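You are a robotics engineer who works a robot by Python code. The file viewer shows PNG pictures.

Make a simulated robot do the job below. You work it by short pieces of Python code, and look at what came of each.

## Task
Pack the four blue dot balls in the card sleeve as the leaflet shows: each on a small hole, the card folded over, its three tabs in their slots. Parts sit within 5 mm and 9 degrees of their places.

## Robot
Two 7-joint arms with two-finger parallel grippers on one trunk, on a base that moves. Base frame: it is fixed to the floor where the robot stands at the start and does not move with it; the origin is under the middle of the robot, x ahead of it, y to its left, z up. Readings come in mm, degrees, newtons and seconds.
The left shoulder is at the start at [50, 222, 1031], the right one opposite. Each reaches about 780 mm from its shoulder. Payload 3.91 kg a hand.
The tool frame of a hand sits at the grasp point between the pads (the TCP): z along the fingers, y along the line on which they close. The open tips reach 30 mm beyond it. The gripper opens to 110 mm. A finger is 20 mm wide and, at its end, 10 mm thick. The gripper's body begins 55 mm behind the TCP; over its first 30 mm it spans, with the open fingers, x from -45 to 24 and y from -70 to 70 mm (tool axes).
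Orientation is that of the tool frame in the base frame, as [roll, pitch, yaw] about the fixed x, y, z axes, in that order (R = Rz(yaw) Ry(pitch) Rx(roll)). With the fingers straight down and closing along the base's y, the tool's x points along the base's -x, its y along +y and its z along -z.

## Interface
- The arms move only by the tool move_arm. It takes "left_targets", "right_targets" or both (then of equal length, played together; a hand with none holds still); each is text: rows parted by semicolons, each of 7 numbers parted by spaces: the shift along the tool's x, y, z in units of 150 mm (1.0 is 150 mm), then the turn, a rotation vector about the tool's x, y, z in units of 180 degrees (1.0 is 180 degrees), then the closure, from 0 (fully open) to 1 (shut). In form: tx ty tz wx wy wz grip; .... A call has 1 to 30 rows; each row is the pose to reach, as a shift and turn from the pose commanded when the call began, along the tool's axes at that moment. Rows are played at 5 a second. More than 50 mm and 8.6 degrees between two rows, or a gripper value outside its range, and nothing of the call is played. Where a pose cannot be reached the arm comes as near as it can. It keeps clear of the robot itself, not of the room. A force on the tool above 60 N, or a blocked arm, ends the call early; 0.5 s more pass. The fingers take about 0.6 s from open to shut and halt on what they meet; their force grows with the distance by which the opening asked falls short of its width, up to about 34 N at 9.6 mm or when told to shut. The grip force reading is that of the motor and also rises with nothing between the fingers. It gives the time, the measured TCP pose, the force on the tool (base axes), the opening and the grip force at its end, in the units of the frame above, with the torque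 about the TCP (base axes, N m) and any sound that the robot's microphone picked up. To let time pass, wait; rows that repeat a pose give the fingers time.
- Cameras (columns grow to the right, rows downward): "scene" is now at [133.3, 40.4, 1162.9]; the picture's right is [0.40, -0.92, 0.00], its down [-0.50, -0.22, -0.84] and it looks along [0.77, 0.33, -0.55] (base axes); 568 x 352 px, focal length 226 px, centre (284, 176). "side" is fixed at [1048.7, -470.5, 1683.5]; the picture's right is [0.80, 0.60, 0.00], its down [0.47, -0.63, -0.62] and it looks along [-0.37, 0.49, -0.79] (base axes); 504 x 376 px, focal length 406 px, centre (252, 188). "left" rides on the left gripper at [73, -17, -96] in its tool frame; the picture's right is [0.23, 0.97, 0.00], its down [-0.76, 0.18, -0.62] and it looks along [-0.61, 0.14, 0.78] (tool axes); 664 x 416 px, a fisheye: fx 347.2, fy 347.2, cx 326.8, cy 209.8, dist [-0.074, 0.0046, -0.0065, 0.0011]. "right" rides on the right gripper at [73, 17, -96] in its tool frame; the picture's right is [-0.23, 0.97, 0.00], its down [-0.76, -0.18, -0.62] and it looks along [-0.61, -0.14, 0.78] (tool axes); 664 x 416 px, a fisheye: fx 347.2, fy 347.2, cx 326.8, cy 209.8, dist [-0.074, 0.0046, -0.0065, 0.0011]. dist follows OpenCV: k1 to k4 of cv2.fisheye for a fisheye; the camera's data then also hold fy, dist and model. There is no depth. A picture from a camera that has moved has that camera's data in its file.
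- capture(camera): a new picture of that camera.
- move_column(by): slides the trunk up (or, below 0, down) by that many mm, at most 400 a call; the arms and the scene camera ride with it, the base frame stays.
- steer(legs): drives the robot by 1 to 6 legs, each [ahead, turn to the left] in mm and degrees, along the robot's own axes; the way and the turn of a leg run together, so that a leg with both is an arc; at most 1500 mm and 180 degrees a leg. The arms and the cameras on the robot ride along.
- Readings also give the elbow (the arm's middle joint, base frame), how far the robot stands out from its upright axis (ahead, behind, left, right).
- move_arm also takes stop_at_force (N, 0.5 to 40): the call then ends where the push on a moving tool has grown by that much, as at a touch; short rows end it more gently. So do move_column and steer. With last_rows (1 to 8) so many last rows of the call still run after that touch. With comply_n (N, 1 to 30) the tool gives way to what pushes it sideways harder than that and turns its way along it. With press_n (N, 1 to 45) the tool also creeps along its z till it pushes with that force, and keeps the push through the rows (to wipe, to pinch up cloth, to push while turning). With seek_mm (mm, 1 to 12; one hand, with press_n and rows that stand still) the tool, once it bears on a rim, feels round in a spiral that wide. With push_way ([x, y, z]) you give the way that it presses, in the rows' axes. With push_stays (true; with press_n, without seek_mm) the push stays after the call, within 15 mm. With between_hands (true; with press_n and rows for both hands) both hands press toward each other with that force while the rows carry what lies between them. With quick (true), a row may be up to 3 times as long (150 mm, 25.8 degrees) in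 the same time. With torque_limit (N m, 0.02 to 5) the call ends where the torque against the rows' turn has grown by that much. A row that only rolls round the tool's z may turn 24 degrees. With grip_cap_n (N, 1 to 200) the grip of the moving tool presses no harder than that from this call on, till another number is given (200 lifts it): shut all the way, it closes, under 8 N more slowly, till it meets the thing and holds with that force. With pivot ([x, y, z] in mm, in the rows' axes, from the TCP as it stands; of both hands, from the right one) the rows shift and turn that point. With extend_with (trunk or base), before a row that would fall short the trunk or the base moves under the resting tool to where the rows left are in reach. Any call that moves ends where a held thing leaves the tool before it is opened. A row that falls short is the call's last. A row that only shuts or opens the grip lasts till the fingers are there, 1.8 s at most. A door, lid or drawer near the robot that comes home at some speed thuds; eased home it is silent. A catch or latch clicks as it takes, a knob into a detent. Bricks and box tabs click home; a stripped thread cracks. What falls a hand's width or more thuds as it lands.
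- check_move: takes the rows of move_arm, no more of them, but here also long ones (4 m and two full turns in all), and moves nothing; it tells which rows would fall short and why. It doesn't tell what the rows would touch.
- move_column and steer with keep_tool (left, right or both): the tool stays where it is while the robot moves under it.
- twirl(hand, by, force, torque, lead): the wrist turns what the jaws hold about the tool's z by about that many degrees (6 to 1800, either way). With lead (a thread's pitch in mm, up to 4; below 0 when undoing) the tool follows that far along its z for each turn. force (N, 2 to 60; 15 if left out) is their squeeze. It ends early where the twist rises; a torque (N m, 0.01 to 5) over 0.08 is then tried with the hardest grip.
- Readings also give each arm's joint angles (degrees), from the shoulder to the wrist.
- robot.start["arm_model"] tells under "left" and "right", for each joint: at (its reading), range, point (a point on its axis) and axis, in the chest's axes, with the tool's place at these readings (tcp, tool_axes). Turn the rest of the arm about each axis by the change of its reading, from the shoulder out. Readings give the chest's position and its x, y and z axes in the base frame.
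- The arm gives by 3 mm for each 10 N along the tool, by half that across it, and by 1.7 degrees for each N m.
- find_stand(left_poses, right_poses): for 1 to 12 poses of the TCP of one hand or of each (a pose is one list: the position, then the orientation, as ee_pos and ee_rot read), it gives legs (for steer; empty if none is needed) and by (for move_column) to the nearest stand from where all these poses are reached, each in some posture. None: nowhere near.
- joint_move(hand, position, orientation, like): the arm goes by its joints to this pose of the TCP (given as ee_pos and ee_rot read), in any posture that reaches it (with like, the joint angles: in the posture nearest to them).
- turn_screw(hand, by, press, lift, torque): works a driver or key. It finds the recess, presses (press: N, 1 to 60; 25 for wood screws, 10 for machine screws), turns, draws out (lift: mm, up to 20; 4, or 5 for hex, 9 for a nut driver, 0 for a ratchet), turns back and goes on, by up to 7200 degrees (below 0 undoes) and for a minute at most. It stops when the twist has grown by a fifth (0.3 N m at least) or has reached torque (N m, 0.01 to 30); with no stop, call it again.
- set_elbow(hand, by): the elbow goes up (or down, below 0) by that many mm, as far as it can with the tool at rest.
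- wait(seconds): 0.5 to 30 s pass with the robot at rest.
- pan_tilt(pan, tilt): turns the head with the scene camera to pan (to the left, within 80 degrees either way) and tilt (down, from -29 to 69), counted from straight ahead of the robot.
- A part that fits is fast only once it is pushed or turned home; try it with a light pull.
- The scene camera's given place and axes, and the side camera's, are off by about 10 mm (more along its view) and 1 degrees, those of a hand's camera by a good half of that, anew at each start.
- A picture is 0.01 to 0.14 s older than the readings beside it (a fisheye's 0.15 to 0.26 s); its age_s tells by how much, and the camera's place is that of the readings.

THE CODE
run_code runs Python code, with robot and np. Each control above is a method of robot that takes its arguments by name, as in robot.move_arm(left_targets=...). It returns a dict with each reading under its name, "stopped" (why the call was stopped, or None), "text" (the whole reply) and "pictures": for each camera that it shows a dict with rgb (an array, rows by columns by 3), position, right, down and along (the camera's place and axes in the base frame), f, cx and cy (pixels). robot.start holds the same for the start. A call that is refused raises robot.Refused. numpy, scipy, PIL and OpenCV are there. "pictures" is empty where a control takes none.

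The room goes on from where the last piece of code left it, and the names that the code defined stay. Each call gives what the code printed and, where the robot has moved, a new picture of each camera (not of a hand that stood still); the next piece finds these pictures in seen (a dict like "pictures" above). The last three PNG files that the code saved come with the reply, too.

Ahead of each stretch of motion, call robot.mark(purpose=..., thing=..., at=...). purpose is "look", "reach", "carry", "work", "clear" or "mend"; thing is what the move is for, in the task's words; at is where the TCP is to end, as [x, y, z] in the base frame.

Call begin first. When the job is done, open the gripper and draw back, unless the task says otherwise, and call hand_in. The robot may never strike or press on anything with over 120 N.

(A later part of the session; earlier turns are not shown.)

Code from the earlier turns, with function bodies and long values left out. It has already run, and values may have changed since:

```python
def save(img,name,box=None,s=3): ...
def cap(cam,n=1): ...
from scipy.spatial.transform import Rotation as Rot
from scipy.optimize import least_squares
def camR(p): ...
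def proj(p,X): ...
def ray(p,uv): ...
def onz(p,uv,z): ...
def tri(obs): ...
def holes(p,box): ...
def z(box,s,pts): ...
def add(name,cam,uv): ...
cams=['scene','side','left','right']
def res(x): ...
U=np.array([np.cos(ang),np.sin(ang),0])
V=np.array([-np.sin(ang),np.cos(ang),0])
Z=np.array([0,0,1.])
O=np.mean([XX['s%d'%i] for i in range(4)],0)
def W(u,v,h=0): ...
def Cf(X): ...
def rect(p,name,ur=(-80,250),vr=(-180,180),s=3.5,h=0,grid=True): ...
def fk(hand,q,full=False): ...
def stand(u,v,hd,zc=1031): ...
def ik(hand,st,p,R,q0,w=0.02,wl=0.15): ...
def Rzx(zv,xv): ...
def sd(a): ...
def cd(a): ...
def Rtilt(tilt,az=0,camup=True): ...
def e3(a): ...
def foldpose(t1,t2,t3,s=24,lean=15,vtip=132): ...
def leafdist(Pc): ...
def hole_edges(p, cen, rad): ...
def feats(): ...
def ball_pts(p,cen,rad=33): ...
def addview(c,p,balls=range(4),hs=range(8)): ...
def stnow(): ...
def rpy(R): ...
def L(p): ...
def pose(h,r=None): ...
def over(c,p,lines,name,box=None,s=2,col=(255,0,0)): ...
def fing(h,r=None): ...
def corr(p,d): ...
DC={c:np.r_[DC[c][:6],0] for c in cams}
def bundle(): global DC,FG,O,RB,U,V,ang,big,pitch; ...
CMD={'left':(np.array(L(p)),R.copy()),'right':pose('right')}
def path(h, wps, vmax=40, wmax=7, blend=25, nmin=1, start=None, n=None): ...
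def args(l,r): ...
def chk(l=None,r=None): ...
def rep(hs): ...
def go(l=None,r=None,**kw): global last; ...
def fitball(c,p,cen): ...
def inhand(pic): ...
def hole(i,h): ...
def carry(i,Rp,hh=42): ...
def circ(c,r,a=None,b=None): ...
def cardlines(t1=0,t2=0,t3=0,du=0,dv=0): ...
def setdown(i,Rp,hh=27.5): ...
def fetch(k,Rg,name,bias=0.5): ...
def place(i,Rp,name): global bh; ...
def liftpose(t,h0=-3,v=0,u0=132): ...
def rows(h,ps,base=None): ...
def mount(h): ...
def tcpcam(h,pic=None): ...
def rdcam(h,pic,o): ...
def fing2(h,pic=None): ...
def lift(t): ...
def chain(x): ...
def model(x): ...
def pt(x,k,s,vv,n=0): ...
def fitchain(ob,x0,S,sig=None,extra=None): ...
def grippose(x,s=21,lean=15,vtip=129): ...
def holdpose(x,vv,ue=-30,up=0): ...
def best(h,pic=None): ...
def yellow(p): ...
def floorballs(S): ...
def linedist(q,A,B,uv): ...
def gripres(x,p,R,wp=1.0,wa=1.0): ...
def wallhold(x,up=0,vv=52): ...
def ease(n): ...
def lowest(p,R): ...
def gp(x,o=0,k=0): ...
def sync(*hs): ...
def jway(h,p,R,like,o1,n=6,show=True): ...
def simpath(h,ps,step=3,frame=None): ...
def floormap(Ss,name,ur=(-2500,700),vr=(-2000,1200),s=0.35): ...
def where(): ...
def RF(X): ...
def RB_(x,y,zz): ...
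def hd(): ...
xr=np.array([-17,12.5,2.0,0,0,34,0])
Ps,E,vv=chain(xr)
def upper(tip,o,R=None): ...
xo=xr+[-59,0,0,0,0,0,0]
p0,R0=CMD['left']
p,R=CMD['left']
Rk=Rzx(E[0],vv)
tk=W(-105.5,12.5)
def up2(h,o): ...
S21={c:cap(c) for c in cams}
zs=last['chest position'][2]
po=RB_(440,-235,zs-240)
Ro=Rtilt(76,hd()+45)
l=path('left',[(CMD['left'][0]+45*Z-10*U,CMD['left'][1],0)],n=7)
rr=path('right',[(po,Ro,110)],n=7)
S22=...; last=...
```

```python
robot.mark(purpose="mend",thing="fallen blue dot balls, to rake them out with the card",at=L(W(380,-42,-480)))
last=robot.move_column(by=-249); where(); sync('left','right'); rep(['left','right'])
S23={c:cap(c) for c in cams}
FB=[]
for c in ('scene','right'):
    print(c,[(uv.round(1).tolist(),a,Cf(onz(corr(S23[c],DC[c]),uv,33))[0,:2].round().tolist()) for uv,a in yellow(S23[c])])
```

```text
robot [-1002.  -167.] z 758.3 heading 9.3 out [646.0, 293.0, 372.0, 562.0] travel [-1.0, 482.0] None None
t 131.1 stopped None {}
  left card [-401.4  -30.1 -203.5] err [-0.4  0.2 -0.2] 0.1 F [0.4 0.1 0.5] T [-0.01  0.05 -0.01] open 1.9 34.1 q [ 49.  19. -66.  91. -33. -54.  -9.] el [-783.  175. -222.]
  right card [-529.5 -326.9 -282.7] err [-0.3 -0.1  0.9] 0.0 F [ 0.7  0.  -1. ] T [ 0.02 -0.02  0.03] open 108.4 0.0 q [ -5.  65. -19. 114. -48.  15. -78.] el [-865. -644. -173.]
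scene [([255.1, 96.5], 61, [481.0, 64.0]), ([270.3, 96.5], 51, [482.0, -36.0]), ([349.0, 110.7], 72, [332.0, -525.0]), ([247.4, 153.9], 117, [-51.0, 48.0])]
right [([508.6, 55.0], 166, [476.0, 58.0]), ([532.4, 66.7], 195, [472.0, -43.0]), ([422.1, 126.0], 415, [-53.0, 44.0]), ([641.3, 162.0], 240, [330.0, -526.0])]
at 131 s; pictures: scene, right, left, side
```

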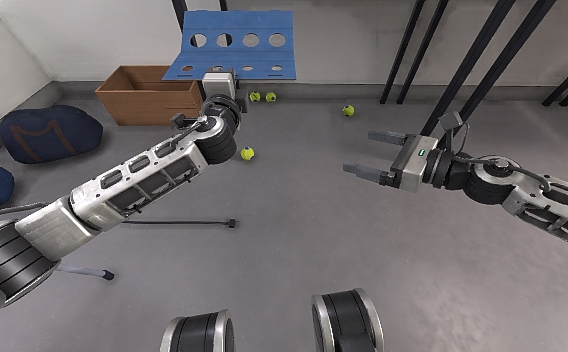

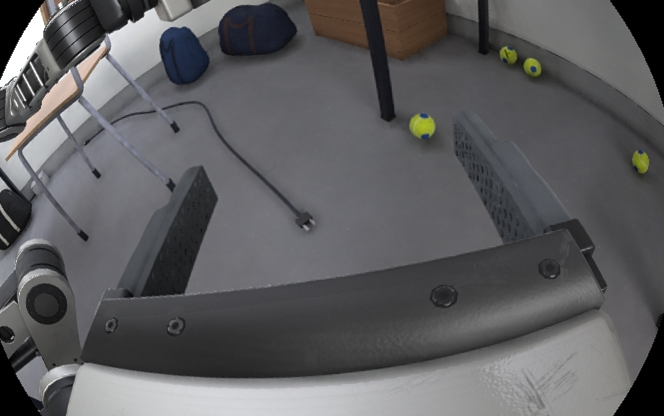

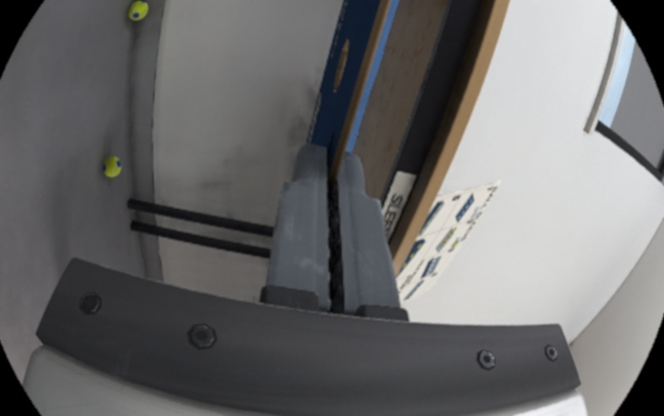

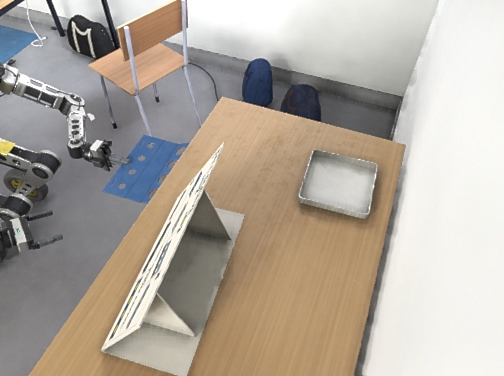

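```python
X,e=tri([(corr(S23['right'],DC['right']),np.array((46,302.))),(corr(S23['side'],DC['side']),np.array((41,171.)))]); print('left knee inner face',RF(X).round(),e)
CH=np.array([11,1,3,31,0.])  # near edge z, sag, t1,t2,t3
def heldpts(p,R,ch=None):
    ch=CH if ch is None else ch; a=0; P_=np.array([0,0,ch[0]]); out=[P_]
    for t,l_ in zip(ch[1:],(88,59.6,72,58)):
        a+=t; P_=P_+l_*np.array([0,sd(a),cd(a)]); out.append(P_)
    return np.array(out)@R.T+p
def heldlines(p,R,ch=None):
    P_=heldpts(p,R,ch); x=R[:,0]*146
    return [P_+x,P_-x]+[np.array([a-x,a+x]) for a in P_]
def fkb(h,q):
    c,Rc=stnow(); a,b,pts=fk(h,q,True); return Rc@a+c,Rc@b,np.array(pts)@Rc.T+c
def rake(q4,ex,ez):
    def f(x):
        p,R,_=fkb('left',[x[0],0,0,q4,0,x[1],90]); return (RF(heldpts(p,R)[-1])-[ex,0,ez])[[0,2]]
    s=least_squares(f,[45,-45]); q=np.array([s.x[0],0,0,q4,0,s.x[1],90]); p,R,pts=fkb('left',q); P_=RF(heldpts(p,R)); d=P_[-1]-P_[-2]
    el=RF(pts[3]); sh=RF(pts[1]); ua=(el-sh)/np.linalg.norm(el-sh); ap=np.array([200,0,738])-sh
    print(q.round(1),'err',np.abs(s.fun).max().round(1),'edge',P_[-1].round(),'face',np.degrees(np.arctan2(-d[2],d[0])).round(),'elbow',el.round(),'wrist',RF(pts[5]).round(),'apron',(ua[0]*ap[2]-ua[2]*ap[0]).round(),'x',(stnow()[1].T@R[:,0]).round(2))
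    return q
for q4 in (25,35,45): rake(q4,793,80)
for q4 in (8,15,22): rake(q4,785,26)
qa=rake(35,793,80); q0=np.array(last['left_joint angles'])
for t in np.linspace(0,1,9):
    p,R,pts=fkb('left',q0+(qa-q0)*t); c=np.concatenate(heldlines(p,R)); cc=Cf(c)
    print(RF(p).round(),'card u max',cc[:,0].max().round(),'v',cc[:,1].min().round(),cc[:,1].max().round(),'z',c[:,2].min().round(),c[:,2].max().round(),'corners',(Cf(c[[4,9]])+[0,0,O[2]]).round().tolist())
```

```text
left knee inner face [165.  95. 369.] [array([-0.5,  0.3]), array([0.3, 0.1])]
[ 48.8   0.    0.   25.    0.  -33.2  90. ] err 0.0 edge [793. 222.  80.] face 84.0 elbow [287. 222. 577.] wrist [558. 222. 478.] apron 75.0 x [ 0. -1. -0.]
[ 42.1   0.    0.   35.    0.  -33.9  90. ] err 0.0 edge [793. 222.  80.] face 82.0 elbow [264. 222. 551.] wrist [541. 222. 467.] apron 90.0 x [ 0. -1. -0.]
[ 33.6   0.    0.   45.    0.  -30.8  90. ] err 0.0 edge [793. 222.  80.] face 77.0 elbow [231. 222. 522.] wrist [510. 222. 445.] apron 107.0 x [ 0. -1. -0.]
[ 48.7   0.    0.    8.    0.  -11.1  90. ] err 0.0 edge [785. 222.  26.] face 79.0 elbow [287. 222. 577.] wrist [516. 222. 402.] apron 75.0 x [ 0. -1. -0.]
[ 44.8   0.    0.   15.    0.  -13.8  90. ] err 0.0 edge [785. 222.  26.] face 79.0 elbow [274. 222. 561.] wrist [513. 222. 399.] apron 84.0 x [ 0. -1. -0.]
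[ 40.2   0.    0.   22.    0.  -14.5  90. ] err 0.0 edge [785. 222.  26.] face 77.0 elbow [257. 222. 544.] wrist [503. 222. 392.] apron 94.0 x [ 0. -1. -0.]
[ 42.1   0.    0.   35.    0.  -33.9  90. ] err 0.0 edge [793. 222.  80.] face 82.0 elbow [264. 222. 551.] wrist [541. 222. 467.] apron 90.0 x [ 0. -1. -0.]
[615.  38. 598.] card u max -130.0 v -175.0 126.0 z 597.0 678.0 corners [[-141.0, 126.0, 678.0], [-130.0, -166.0, 677.0]]
[653.  73. 594.] card u max -84.0 v -124.0 209.0 z 541.0 699.0 corners [[-127.0, 209.0, 603.0], [-84.0, -64.0, 699.0]]
[682. 110. 581.] card u max -54.0 v -53.0 267.0 z 470.0 693.0 corners [[-130.0, 267.0, 511.0], [-54.0, 51.0, 693.0]]
[703. 147. 558.] card u max -44.0 v 33.0 293.0 z 399.0 677.0 corners [[-144.0, 293.0, 409.0], [-44.0, 168.0, 652.0]]
[714. 181. 525.] card u max -54.0 v 124.0 286.0 z 307.0 656.0 corners [[-166.0, 286.0, 307.0], [-54.0, 273.0, 577.0]]
[717. 207. 483.] card u max -87.0 v 104.0 353.0 z 218.0 604.0 corners [[-190.0, 247.0, 218.0], [-87.0, 353.0, 470.0]]
[710. 224. 435.] card u max -139.0 v 69.0 392.0 z 149.0 525.0 corners [[-211.0, 185.0, 149.0], [-139.0, 392.0, 341.0]]
[694. 230. 382.] card u max -205.0 v 38.0 384.0 z 103.0 426.0 corners [[-225.0, 111.0, 103.0], [-205.0, 384.0, 206.0]]
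[670. 222. 328.] card u max -232.0 v 18.0 325.0 z 80.0 320.0 corners [[-232.0, 37.0, 80.0], [-279.0, 325.0, 80.0]]
at 131 s; pictures: none, as the robot has not moved
```

```python
def jm(h,q,p=None,R=None):
    global last
    if p is None: p,R,_=fkb(h,q)
    R=Rot.from_matrix(R).as_matrix()
    try: last=robot.joint_move(hand=h,position=L(p),orientation=rpy(R),like=[float(x) for x in q])
    except robot.Refused as e: print('refused',e); return False
    CMD[h]=(np.array(p),R); rep([h]); return not last['stopped']
last=robot.steer(legs=[[0,-24]]); where()
qa=rake(38,793,80); q0=np.array(last['left_joint angles'])
m=1e9
for t in np.linspace(0,1,25):
    p,R,pts=fkb('left',q0+(qa-q0)*t); c=np.concatenate([np.linspace(*l_,12) for l_ in heldlines(p,R)[2:]]); m=min(m,np.linalg.norm(Cf(c)[:,:2]-[-66,174],axis=1).min())
print('to leg',m)
if m>90 and jm('left',qa):
    S24={c:cap(c) for c in cams}; hl=heldlines(*best('left'))
    over('right',S24['right'],hl,'a.png',(150,0,500,260),3.5); over('scene',S24['scene'],hl,'b.png',(130,80,330,260),5)
```

```text
robot [-1002.  -166.] z 757.9 heading -14.3 out [646.0, 293.0, 372.0, 562.0] travel [-1.0, 482.0] None None
[ 39.9   0.    0.   38.    0.  -33.7  90. ] err 0.0 edge [793. 222.  80.] face 81.0 elbow [256. 222. 542.] wrist [533. 222. 462.] apron 95.0 x [ 0. -1. -0.]
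to leg 160.53766131023175
refused it found no way there; nothing moved
at 133 s; pictures: scene, right, left, side
```

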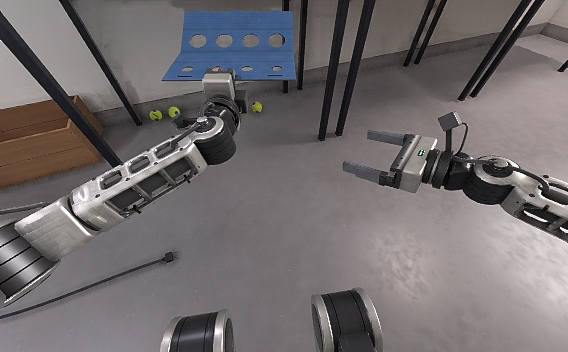

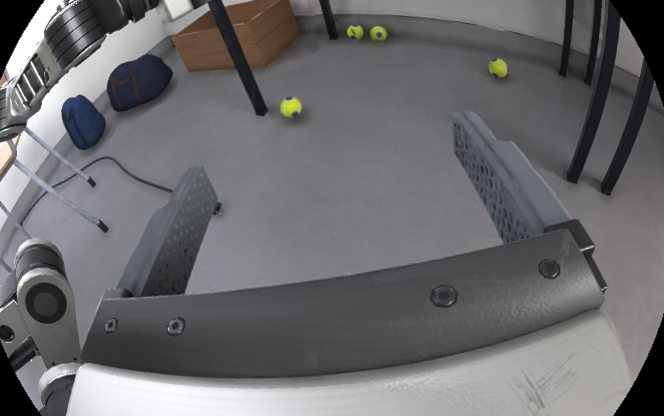

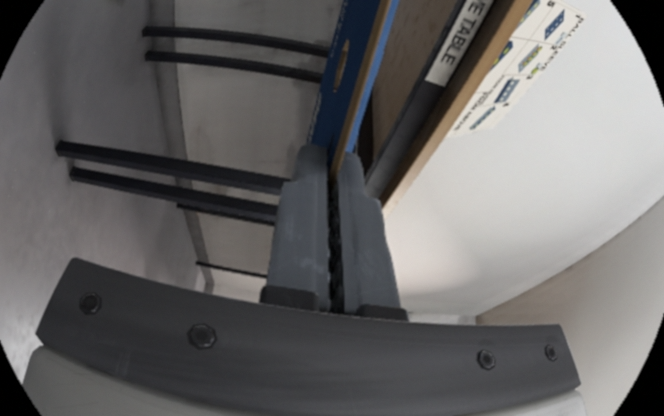

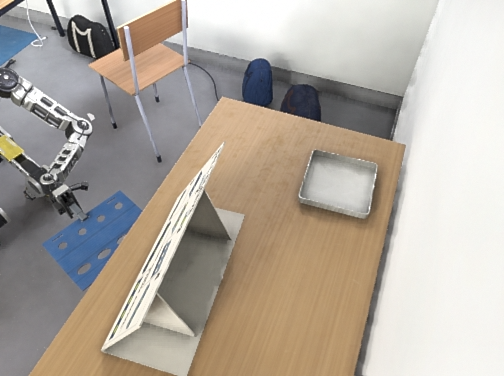

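```python
sync('left')
wl=[(*fkb('left',q0+(qa-q0)*t)[:2],0) for t in np.linspace(0,1,8)[1:]]
l=path('left',wl,vmax=40,wmax=7.2); print(len(l))
if len(l)<=30 and chk(l):
    go(l); print('elbow',RF(last['left_elbow']).round())
    S24={c:cap(c) for c in cams}; hl=heldlines(*best('left'))
    over('right',S24['right'],hl,'a.png',(150,0,500,260),3.5); over('scene',S24['scene'],hl,'b.png',(130,80,330,260),5)
```

```text
28
check: every row is in reach
t 138.9 stopped None {"left joints allow a turn about the tool's z of": [360.0, 0.0]}
  left card [-300.8 -115.1 -475.2] err [0.6 0.4 0.1] 0.3 F [-0.1 -0.5  0.1] T [ 0.03 -0.02 -0.01] open 1.9 33.9 q [ 40.   3.  -8.  38.   4. -34.  95.] el [-693.   -2. -258.]
elbow [257. 236. 544.]
at 139 s; pictures: scene, left, side, a.png, b.png
```

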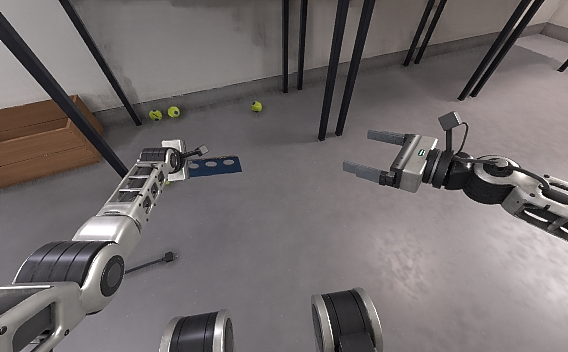

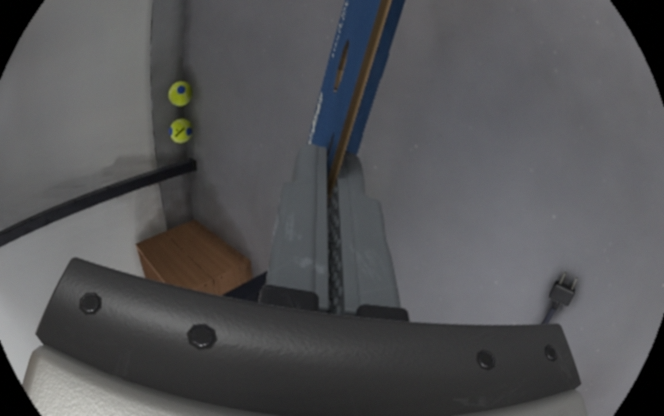

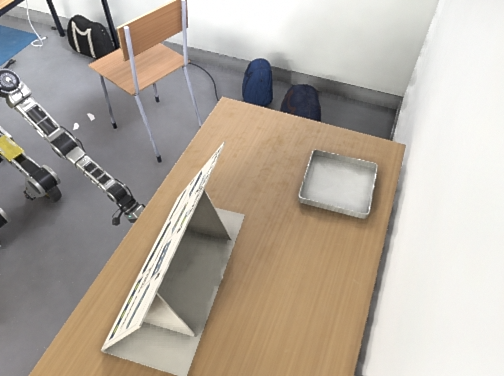

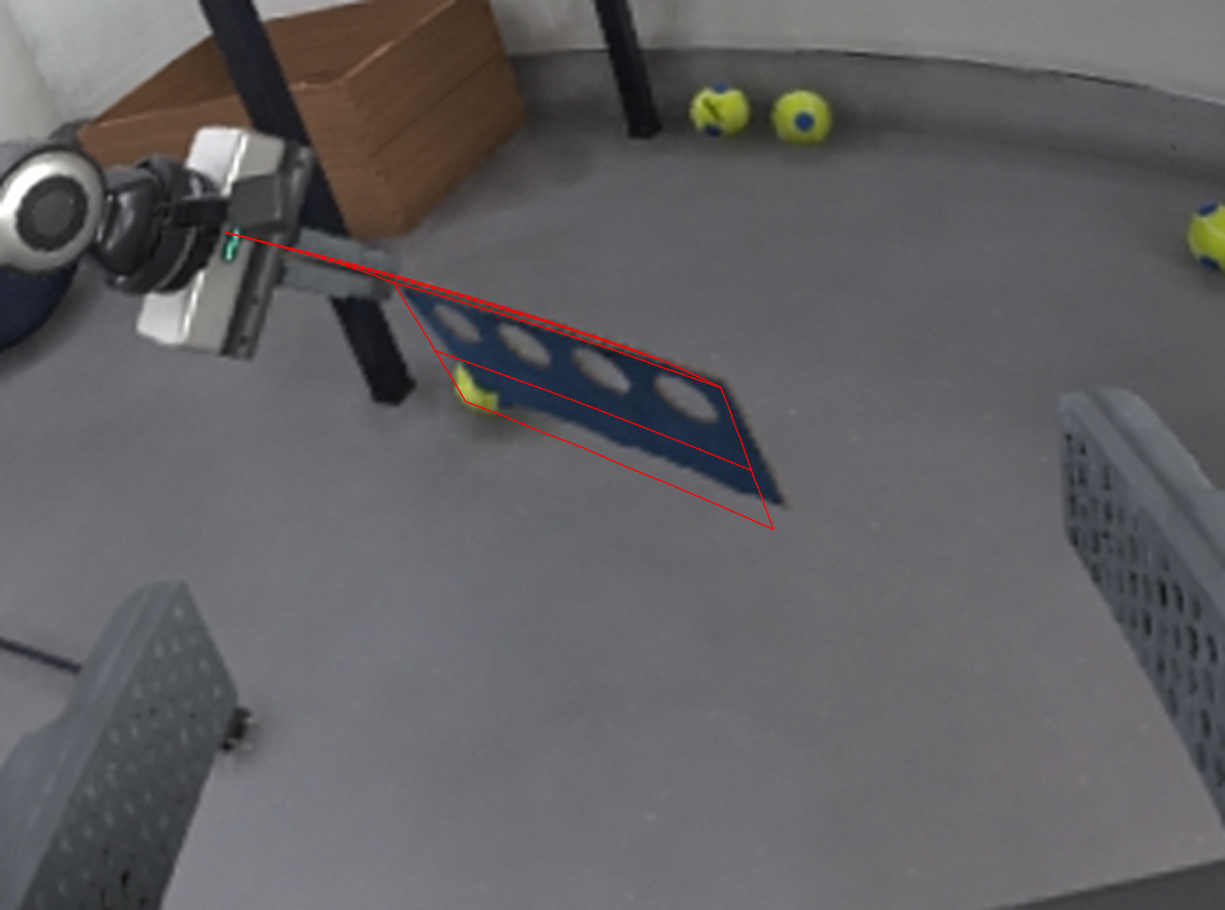

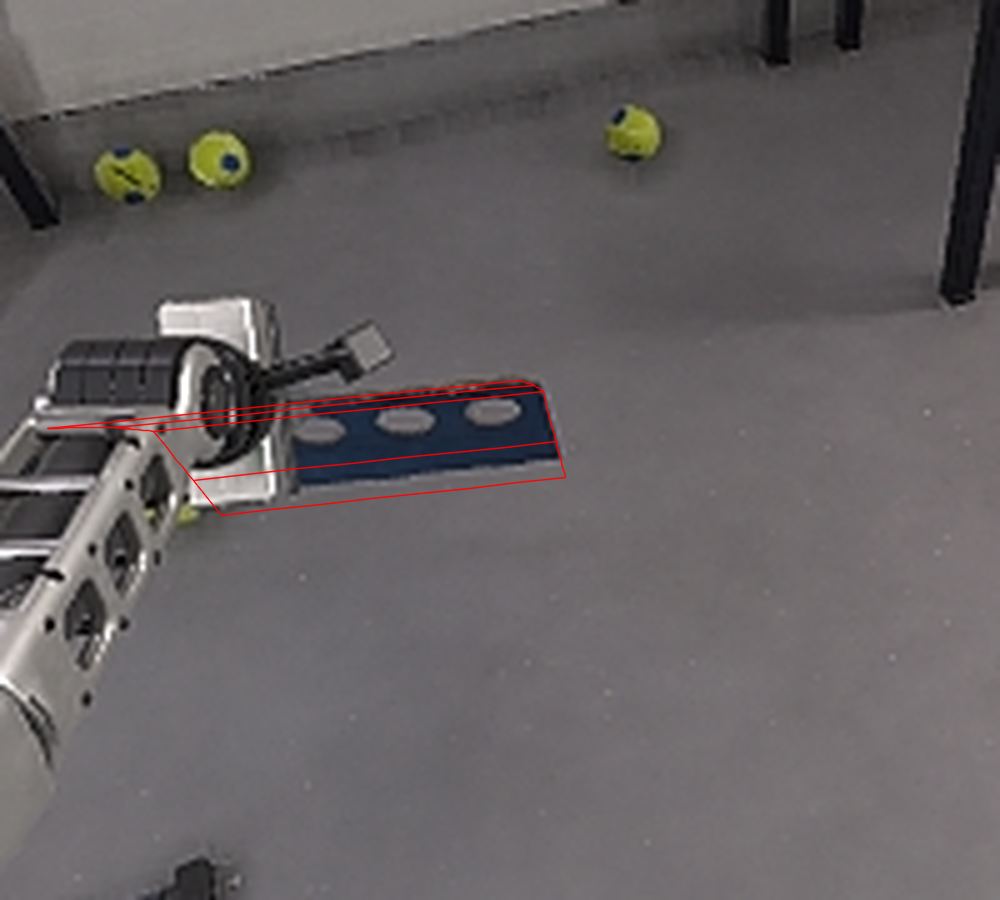

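```python
def fitheld(S,ob):
    global CH
    p,R=best('left'); C={c:corr(S[c],DC[c]) for c in S}; c0=CH.copy()
    def f(ch):
        P_=heldpts(p,R,ch); return np.r_[np.ravel([proj(C[c],P_[k]+sx*146*R[:,0])[0]-uv for c,k,sx,uv in ob]),(ch-c0)/[3,1.5,2,10,2]]
    s=least_squares(f,CH); CH=s.x; P_=RF(heldpts(p,R)); d=P_[-1]-P_[-2]; print(CH.round(1),s.fun.round(1),'edge',P_[-1].round(),'face',np.degrees(np.arctan2(-d[2],d[0])).round())
a=z((150,0),3.5,[(785,506),(724,380),(478,385)]); b=z((130,80),5,[(562,459),(544,383)])
fitheld(S24,[('right',4,1,a[0]),('right',2,1,a[1]),('right',4,-1,a[2]),('scene',4,1,b[0]),('scene',2,1,b[1])])
for c in ('scene','right','left'):
    print(c,[(uv.round(1).tolist(),a,Cf(onz(corr(S24[c],DC[c]),uv,33))[0,:2].round().tolist()) for uv,a in yellow(S24[c])])
qq=corr(S24['scene'],DC['scene']); qr=corr(S24['right'],DC['right']); ql=corr(S24['left'],DC['left'])
# skirting's top edge: intersect the sight planes
for nm,q_,uv in [('scene',qq,z((130,80),5,[(260,73)])[0]),('right',qr,z((150,0),3.5,[(820,50)])[0]),('left',ql,(151.5,90))]:
    d=ray(q_,uv)[0]; print(nm,[(u,(q_['position']+d*((W(u,0)-q_['position'])@U/(d@U)))[2].round()) for u in (510,530,550,570)])
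print('skirt foot',Cf(onz(qq,z((130,80),5,[(400,128)]),0)).round(),Cf(onz(qr,z((150,0),3.5,[(950,133)]),0)).round())
for q4 in (12,20,26): rake(q4,792,26)
```

```text
[10.6 -0.3  2.  27.7 -0.1] [ 0.5  0.6 -0.2 -0.1  0.  -0.4  0.4  0.2 -0.3  0.6 -0.1 -0.9 -0.5 -0.3 -0. ] edge [808. 223.  85.] face 75.0
scene [([257.3, 106.8], 64, [331.0, -526.0]), ([173.1, 111.8], 79, [477.0, -37.0]), ([155.8, 115.0], 75, [483.0, 62.0]), ([167.3, 182.9], 5, [-85.0, 37.0])]
right [([356.1, 31.4], 142, [468.0, 53.0]), ([379.0, 33.1], 155, [463.0, -47.0]), ([499.3, 67.9], 222, [326.0, -526.0]), ([284.9, 112.2], 69, [-83.0, 45.0])]
left [([179.1, 94.8], 325, [473.0, -43.0]), ([179.8, 130.8], 305, [483.0, 59.0])]
scene [(510, np.float64(110.0)), (530, np.float64(100.0)), (550, np.float64(89.0)), (570, np.float64(79.0))]
right [(510, np.float64(101.0)), (530, np.float64(93.0)), (550, np.float64(84.0)), (570, np.float64(76.0))]
left [(510, np.float64(100.0)), (530, np.float64(93.0)), (550, np.float64(86.0)), (570, np.float64(79.0))]
skirt foot [[ 511. -259. -801.]] [[ 520. -202. -801.]]
[ 47.1   0.    0.   12.    0.  -15.1  90. ] err 0.0 edge [792. 222.  26.] face 75.0 elbow [281. 222. 569.] wrist [518. 222. 403.] apron 80.0 x [ 0. -1. -0.]
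[ 42.1   0.    0.   20.    0.  -16.8  90. ] err 0.0 edge [792. 222.  26.] face 74.0 elbow [264. 222. 549.] wrist [510. 222. 397.] apron 91.0 x [ 0. -1. -0.]
[ 37.4   0.    0.   26.    0.  -15.8  90. ] err 0.0 edge [792. 222.  26.] face 72.0 elbow [246. 222. 532.] wrist [495. 222. 385.] apron 101.0 x [ 0. -1. -0.]
at 139 s; pictures: none, as the robot has not moved
```

```python
def rk(q4,ex,ez,dy=0,yaw=0):
    p,R,_=fkb('left',rake(q4,ex,ez)); e=heldpts(p,R)[-1]; Q=Rot.from_euler('z',yaw,degrees=True).as_matrix()
    return (e+Q@(p-e)+dy*stnow()[1][:,1],Rot.from_matrix(Q@R).as_matrix(),0)
def edge():
    p,R=best('left'); P_=heldpts(p,R); e=[(Cf(P_[-1]+s*146*R[:,0])+[0,0,O[2]]).round() for s in (-1,1)]; print('hook edge',e); return e
def balls(S,cs=('right','left')):
    for c in cs: print(c,[(uv.round(1).tolist(),a,Cf(onz(corr(S[c],DC[c]),uv,33))[0,:2].round().tolist()) for uv,a in yellow(S[c]) if a>20])
sync('left')
l=path('left',[rk(46,768,88)],n=4)
if chk(l):
    go(l)
    last=robot.steer(legs=[[570,11]]); where(); sync('left','right'); edge(); rep(['left','right'])
    S25={c:cap(c) for c in cams}; balls(S25)
```

```text
[ 39.1   0.    0.   46.    0.  -47.6  90. ] err 0.0 edge [768. 222.  88.] face 82.0 elbow [253. 222. 538.] wrist [538. 222. 494.] apron 97.0 x [ 0. -1. -0.]
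check: every row is in reach
t 140.2 stopped None {"left joints allow a turn about the tool's z of": [330.0, 0.0]}
  left card [-313.8 -112.9 -458. ] err [-1.6 -0.6  0.3] 0.4 F [ 0.7  0.  -0.9] T [-0.01  0.01 -0.01] open 1.9 34.1 q [ 39.   3.  -8.  46.   5. -47.  95.] el [-697.    1. -260.]
robot [-447. -253.] z 758.9 heading -3.2 out [681.0, 293.0, 293.0, 562.0] travel [-1.0, 482.0] None None
hook edge [array([340.,  72.,  87.]), array([ 324., -220.,   88.])]
t 143.8 stopped None {}
  left card [ 216.2  -67.5 -459.3] err [-0.3 -0.8  0.3] 0.1 F [-0.  -0.4 -0.8] T [-0.01  0.05  0.  ] open 1.9 33.9 q [ 39.   4. -10.  46.   6. -46.  96.] el [-182.  -25. -260.]
  right card [ -24.3 -512.  -283.5] err [-0.5 -0.7  0. ] 0.1 F [-0.1  0.2 -0.1] T [-0.02 -0.    0.05] open 108.4 0.0 q [ -5.  65. -19. 114. -48.  15. -78.] el [-417. -743. -172.]
right [([349.3, 110.3], 168, [494.0, -43.0]), ([311.4, 108.7], 37, [457.0, 67.0]), ([338.4, 120.6], 36, [444.0, -42.0]), ([489.4, 229.4], 337, [319.0, -518.0])]
left [([307.4, 57.0], 1204, [477.0, -41.0]), ([296.1, 119.6], 1062, [476.0, 60.0]), ([613.9, 288.5], 1232, [-49.0, 45.0])]
at 144 s; pictures: scene, right, left, side
```

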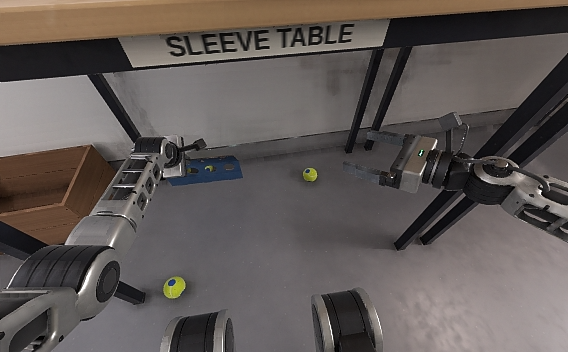

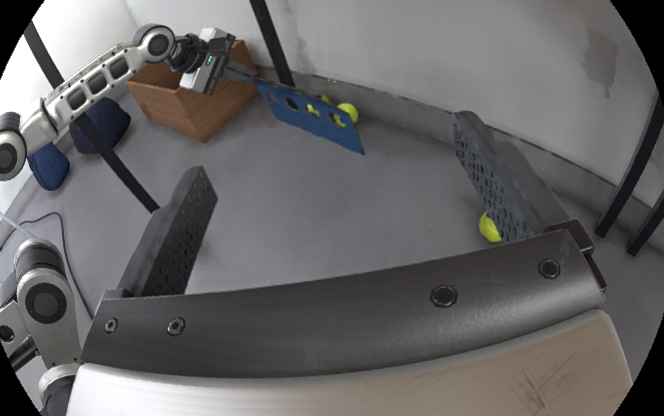

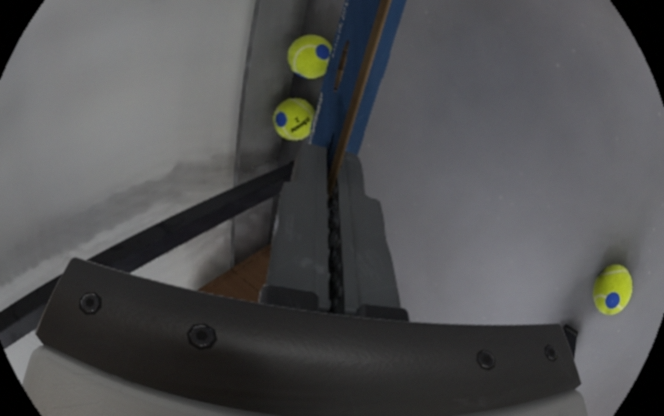

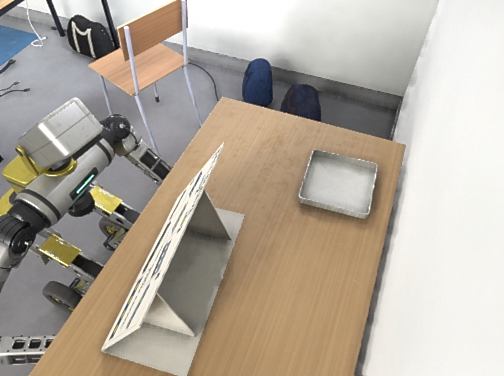

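```python
last=robot.steer(legs=[[170,3.4]]); where(); sync('left','right'); edge(); rep(['left','right'])
S26={c:cap(c) for c in cams}; balls(S26)
hl=heldlines(*best('left'))+[np.array([W(513,300,-O[2]),W(513,-400,-O[2])]),np.array([W(513,300,100-O[2]),W(513,-400,100-O[2])])]
over('right',S26['right'],hl,'a.png',(150,40,450,240),4); save(S26['right']['rgb'],'b.png',(150,40,450,240),4)
```

```text
robot [-278. -257.] z 758.6 heading 0.3 out [681.0, 293.0, 293.0, 562.0] travel [-1.0, 482.0] None None
hook edge [array([488., 115.,  87.]), array([ 490., -177.,   87.])]
t 145.1 stopped None {}
  left card [ 373.5  -30.5 -459.3] err [-0.5  0.6  0.9] 0.1 F [-0.4  0.3 -0.2] T [-0.    0.03 -0.02] open 1.9 34.4 q [ 39.   4. -10.  46.   6. -46.  96.] el [ -27.  -18. -260.]
  right card [ 160.4 -489.1 -284.4] err [ 0.1 -0.2  0.8] 0.0 F [0.8 0.5 0.3] T [-0.   -0.01  0.02] open 108.4 0.1 q [ -5.  65. -19. 114. -48.  15. -78.] el [-219. -746. -172.]
right [([296.3, 140.9], 351, [478.0, 54.0]), ([323.4, 153.7], 420, [478.0, -44.0])]
left [([414.8, 61.0], 1723, [477.0, -42.0]), ([388.1, 132.8], 1362, [478.0, 60.0]), ([656.2, 326.0], 157, [-25.0, 59.0])]
at 145 s; pictures: scene, right, left, side, a.png, b.png
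```

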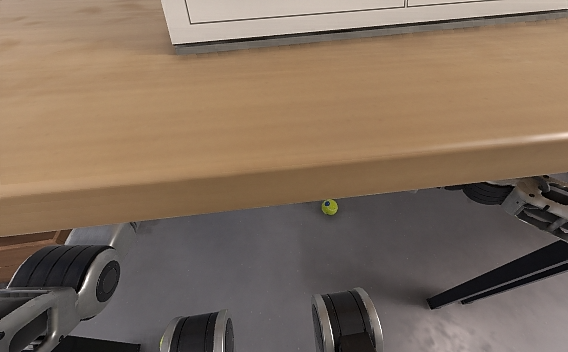

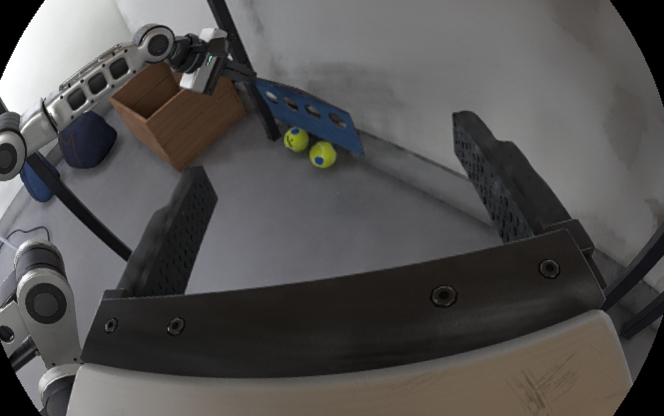

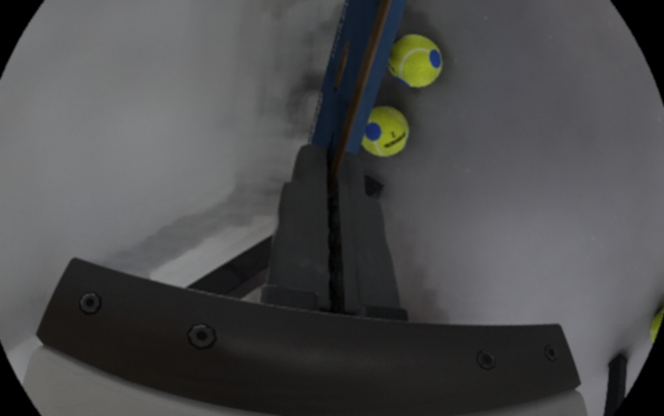

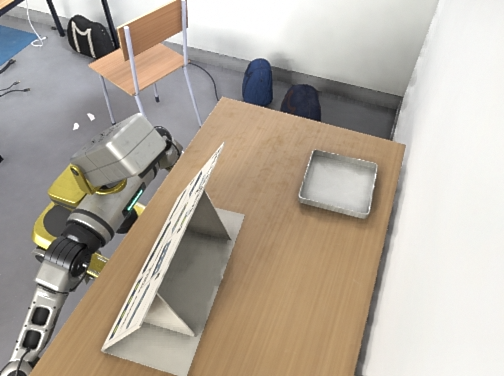

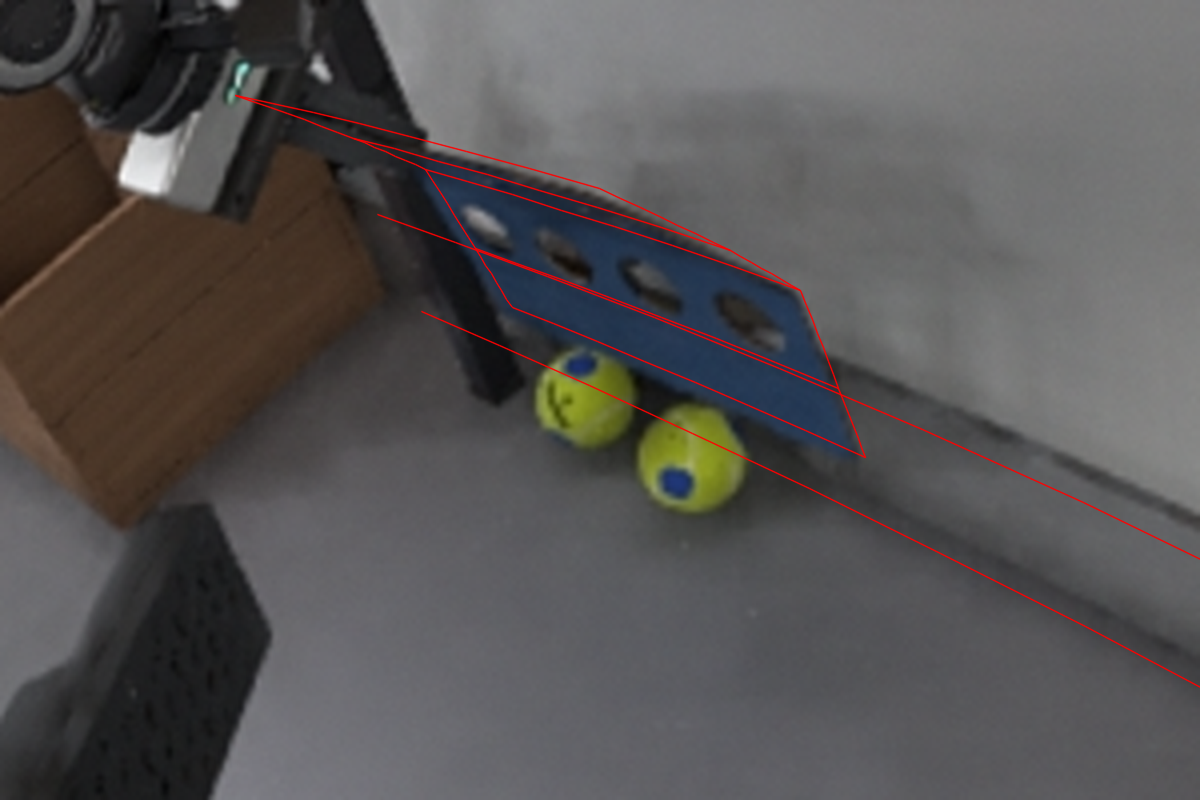

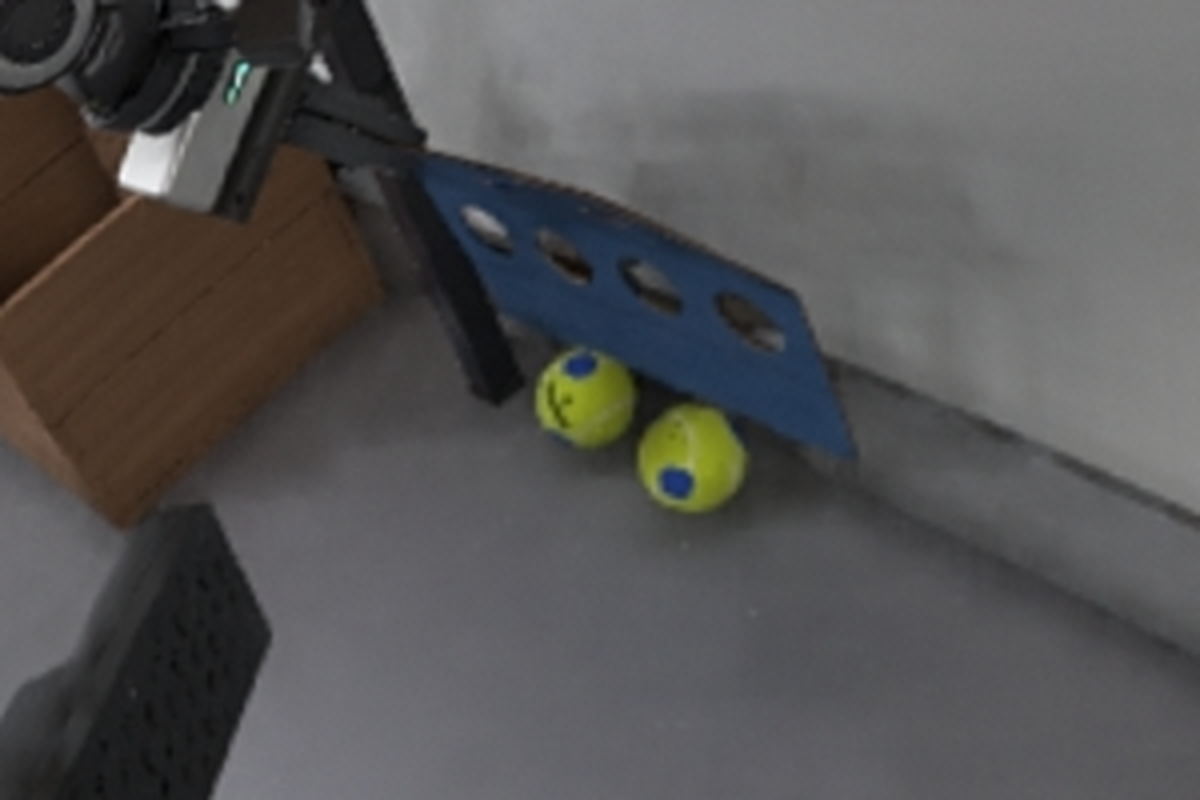

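```python
l=path('left',[rk(40,799,80),rk(31,799,54),rk(17,797,27)],vmax=9,wmax=2,blend=5); print(len(l))
if chk(l):
    go(l,stop_at_force=5); edge()
    S27={c:cap(c) for c in cams}; balls(S27)
    over('right',S27['right'],heldlines(*best('left')),'a.png',(150,40,450,240),4)
```

```text
[ 38.2   0.    0.   40.    0.  -34.4  90. ] err 0.0 edge [799. 222.  80.] face 76.0 elbow [249. 222. 537.] wrist [527. 222. 458.] apron 98.0 x [ 0. -1. -0.]
[ 39.5   0.    0.   31.    0.  -25.5  90. ] err 0.0 edge [799. 222.  54.] face 74.0 elbow [254. 222. 542.] wrist [519. 222. 426.] apron 96.0 x [ 0. -1. -0.]
[ 42.3   0.    0.   17.    0.  -12.   90. ] err 0.0 edge [797. 222.  27.] face 72.0 elbow [264. 222. 552.] wrist [502. 222. 388.] apron 90.0 x [ 0. -1. -0.]
12
check: every row is in reach
t 149.2 stopped None {"left joints allow a turn about the tool's z of": [360.0, -70.0]}
  left card [ 361.4  -31.3 -540.6] err [-1.4  0.   2.4] 0.3 F [-1.2  0.5 -0.2] T [ 0.04 -0.04 -0.03] open 1.9 34.3 q [ 42.   1.  -9.  17.   3. -13.  97.] el [ -15.  -28. -250.]
hook edge [array([515., 115.,  27.]), array([ 517., -177.,   27.])]
right [([293.6, 144.8], 331, [467.0, 52.0]), ([321.3, 157.5], 412, [469.0, -47.0])]
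left [([417.4, 55.3], 769, [478.0, -59.0]), ([423.4, 83.1], 1512, [461.0, -35.0]), ([389.4, 158.4], 1815, [467.0, 58.0])]
at 149 s; pictures: scene, left, side, a.png
```

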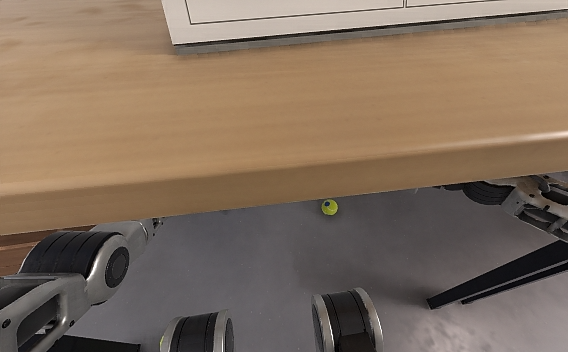

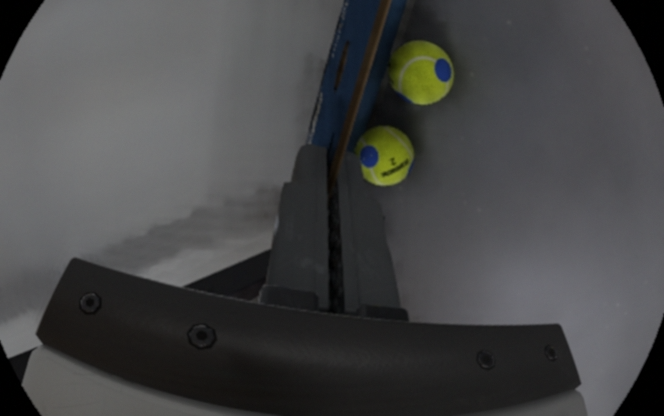

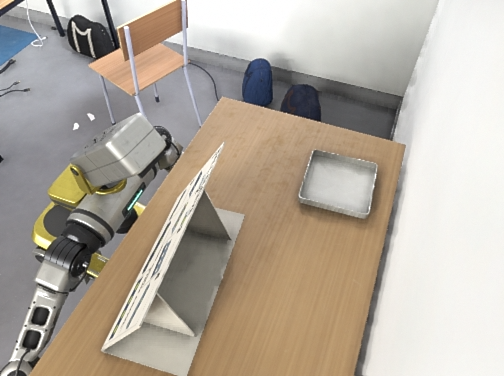

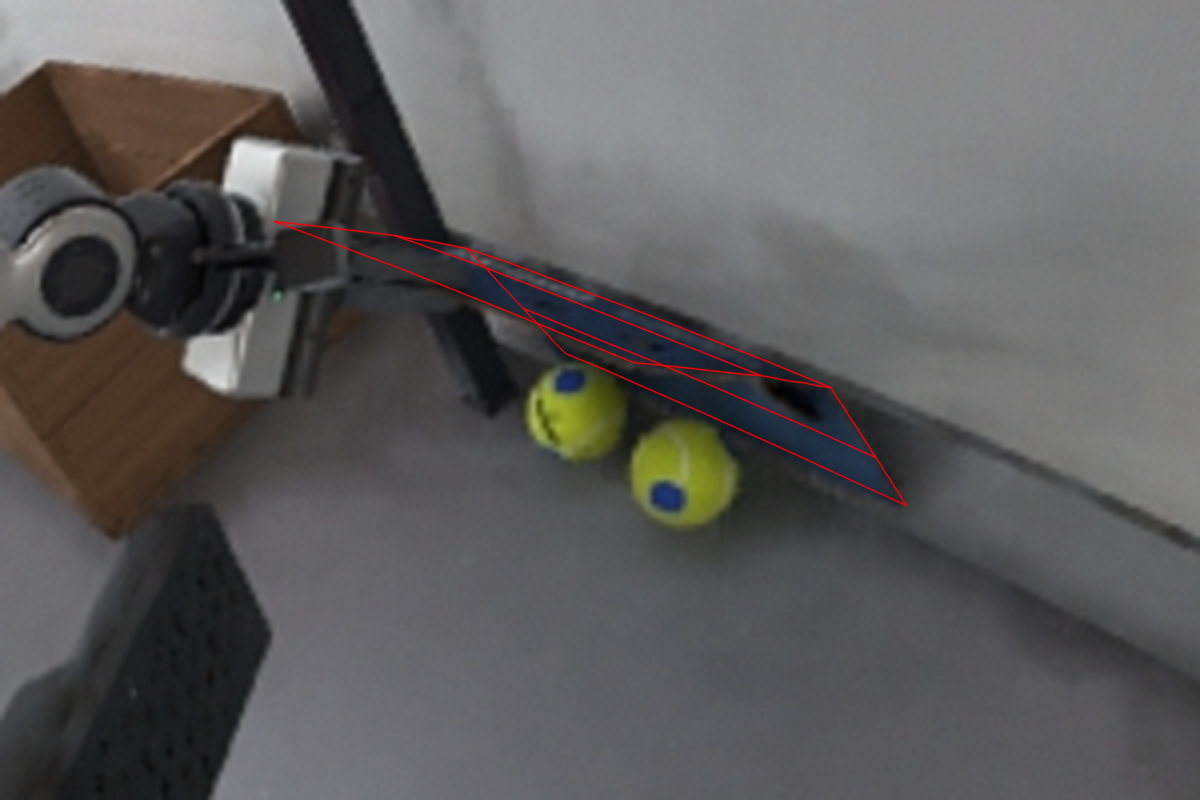

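```python
l=path('left',[rk(29,760,20),rk(40,715,18),rk(50,660,18)],vmax=13,wmax=2.6,blend=5); print(len(l))
if chk(l):
    go(l); edge()
    S28={c:cap(c) for c in cams}; balls(S28)
    over('right',S28['right'],heldlines(*best('left')),'a.png',(120,40,420,260),4)
```

```text
[ 39.    0.    0.   29.    0.  -27.9  90. ] err 0.0 edge [760. 222.  20.] face 79.0 elbow [253. 222. 541.] wrist [512. 222. 415.] apron 95.0 x [ 0. -1. -0.]
[ 35.5   0.    0.   40.    0.  -41.8  90. ] err 0.0 edge [715. 222.  18.] face 86.0 elbow [239. 222. 530.] wrist [513. 222. 438.] apron 102.0 x [ 0. -1. -0.]
[ 32.    0.    0.   50.    0.  -54.8  90. ] err 0.0 edge [660. 222.  18.] face 92.0 elbow [225. 222. 518.] wrist [507. 222. 458.] apron 109.0 x [-0. -1. -0.]
10
check: every row is in reach
t 151.5 stopped None {"left joints allow a turn about the tool's z of": [310.0, -10.0]}
  left card [ 311.4  -32.8 -509.9] err [-1.  -1.   2.1] 0.2 F [ 1.3 -0.4 -0.3] T [0.04 0.03 0.  ] open 1.9 33.5 q [ 32.   6. -12.  52.   8. -55.  97.] el [ -56.   -9. -284.]
hook edge [array([378., 115.,  20.]), array([ 380., -177.,   19.])]
right [([254.6, 181.0], 400, [325.0, 51.0]), ([284.6, 196.8], 504, [332.0, -56.0])]
left [([427.1, 67.2], 2429, [333.0, -50.0]), ([401.4, 157.7], 1960, [325.0, 55.0]), ([635.4, 287.8], 1018, [-50.0, 47.0])]
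at 152 s; pictures: scene, left, side, a.png
```

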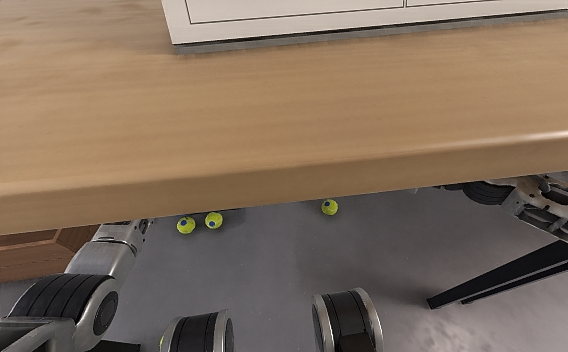

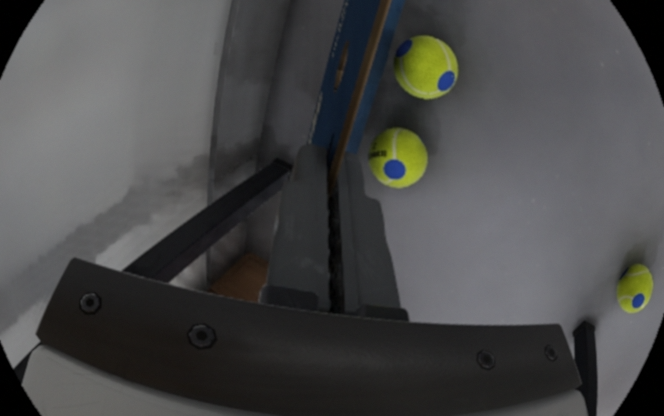

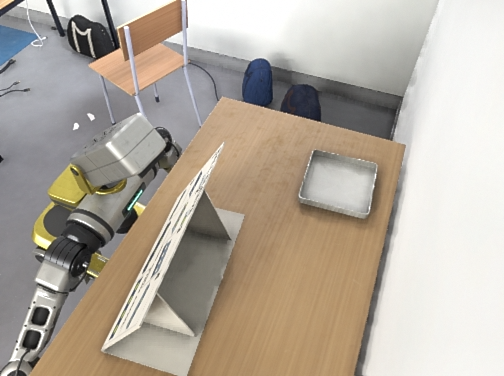

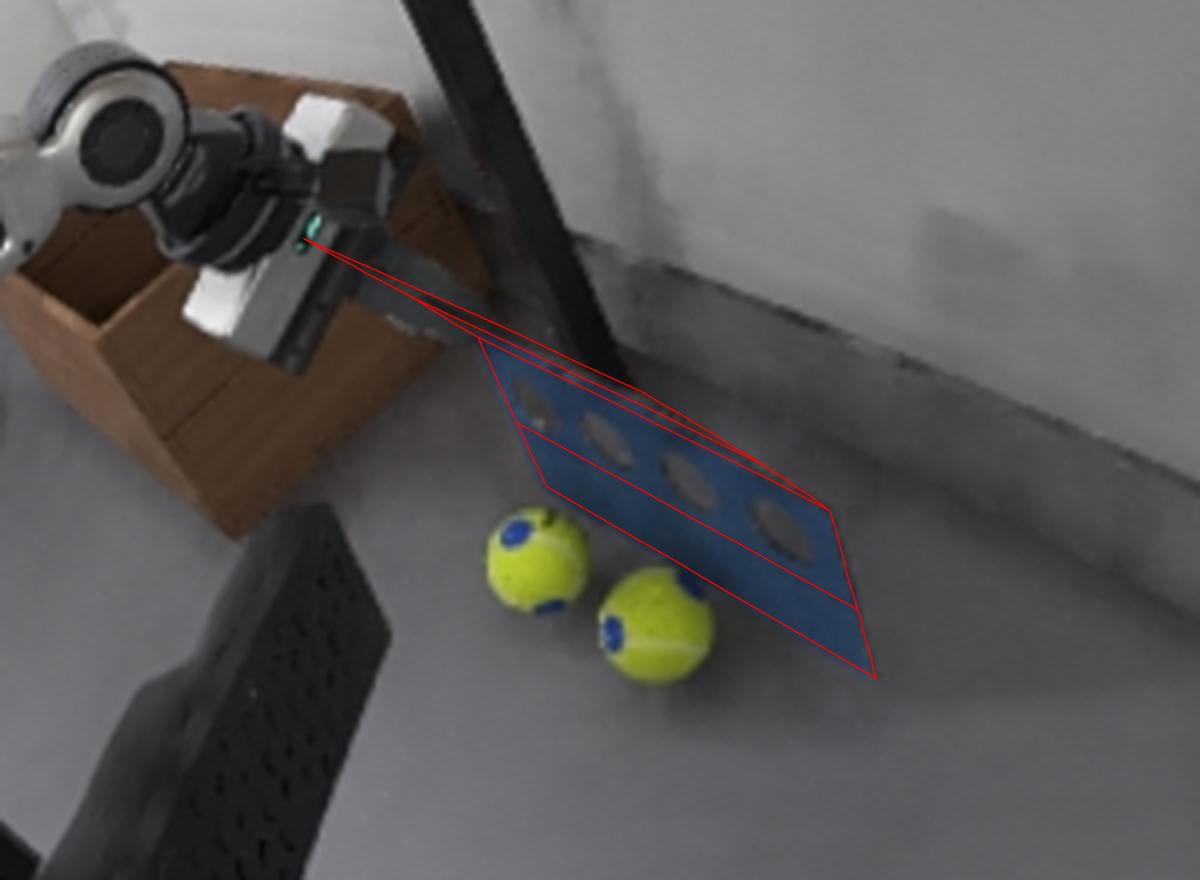

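```python
p,R=CMD['left']; e=heldpts(p,R)[-1]-70*R[:,0]; Q=Rot.from_euler('z',12,degrees=True).as_matrix()
l=path('left',[(e+Q@(p-e)-18*V,Q@R,0)],n=5)
if chk(l):
    go(l); edge()
    last=robot.steer(legs=[[-330,0]],stop_at_force=6); where(); sync('left','right'); edge()
    S29={c:cap(c) for c in cams}; balls(S29,('scene','right','left'))
```

```text
check: every row is in reach
t 153.8 stopped None {"left joints allow a turn about the tool's z of": [320.0, -10.0]}
  left card [ 328.5  -62.9 -511.8] err [-0.1 -0.6  0.2] 0.1 F [ 1.5 -1.  -0.5] T [0.04 0.01 0.  ] open 1.9 34.2 q [ 40.   4. -26.  40.   5. -53. 122.] el [ -27.  -21. -259.]
hook edge [array([362.,  94.,  18.]), array([ 424., -191.,   18.])]
robot [-618. -257.] z 759.1 heading 0.0 out [638.0, 293.0, 303.0, 562.0] travel [-1.0, 481.0] None None
hook edge [array([27., 90., 19.]), array([  87., -195.,   19.])]
scene [([311.6, 151.4], 108, [328.0, -525.0]), ([223.0, 212.3], 172, [29.0, -87.0]), ([191.2, 228.1], 405, [-25.0, 34.0])]
right [([255.2, 188.2], 876, [-27.0, 25.0]), ([302.6, 194.0], 512, [23.0, -92.0])]
left [([422.9, 58.1], 2365, [23.0, -86.0]), ([403.7, 170.1], 4296, [-25.0, 32.0])]
at 161 s; pictures: scene, right, left, side
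```

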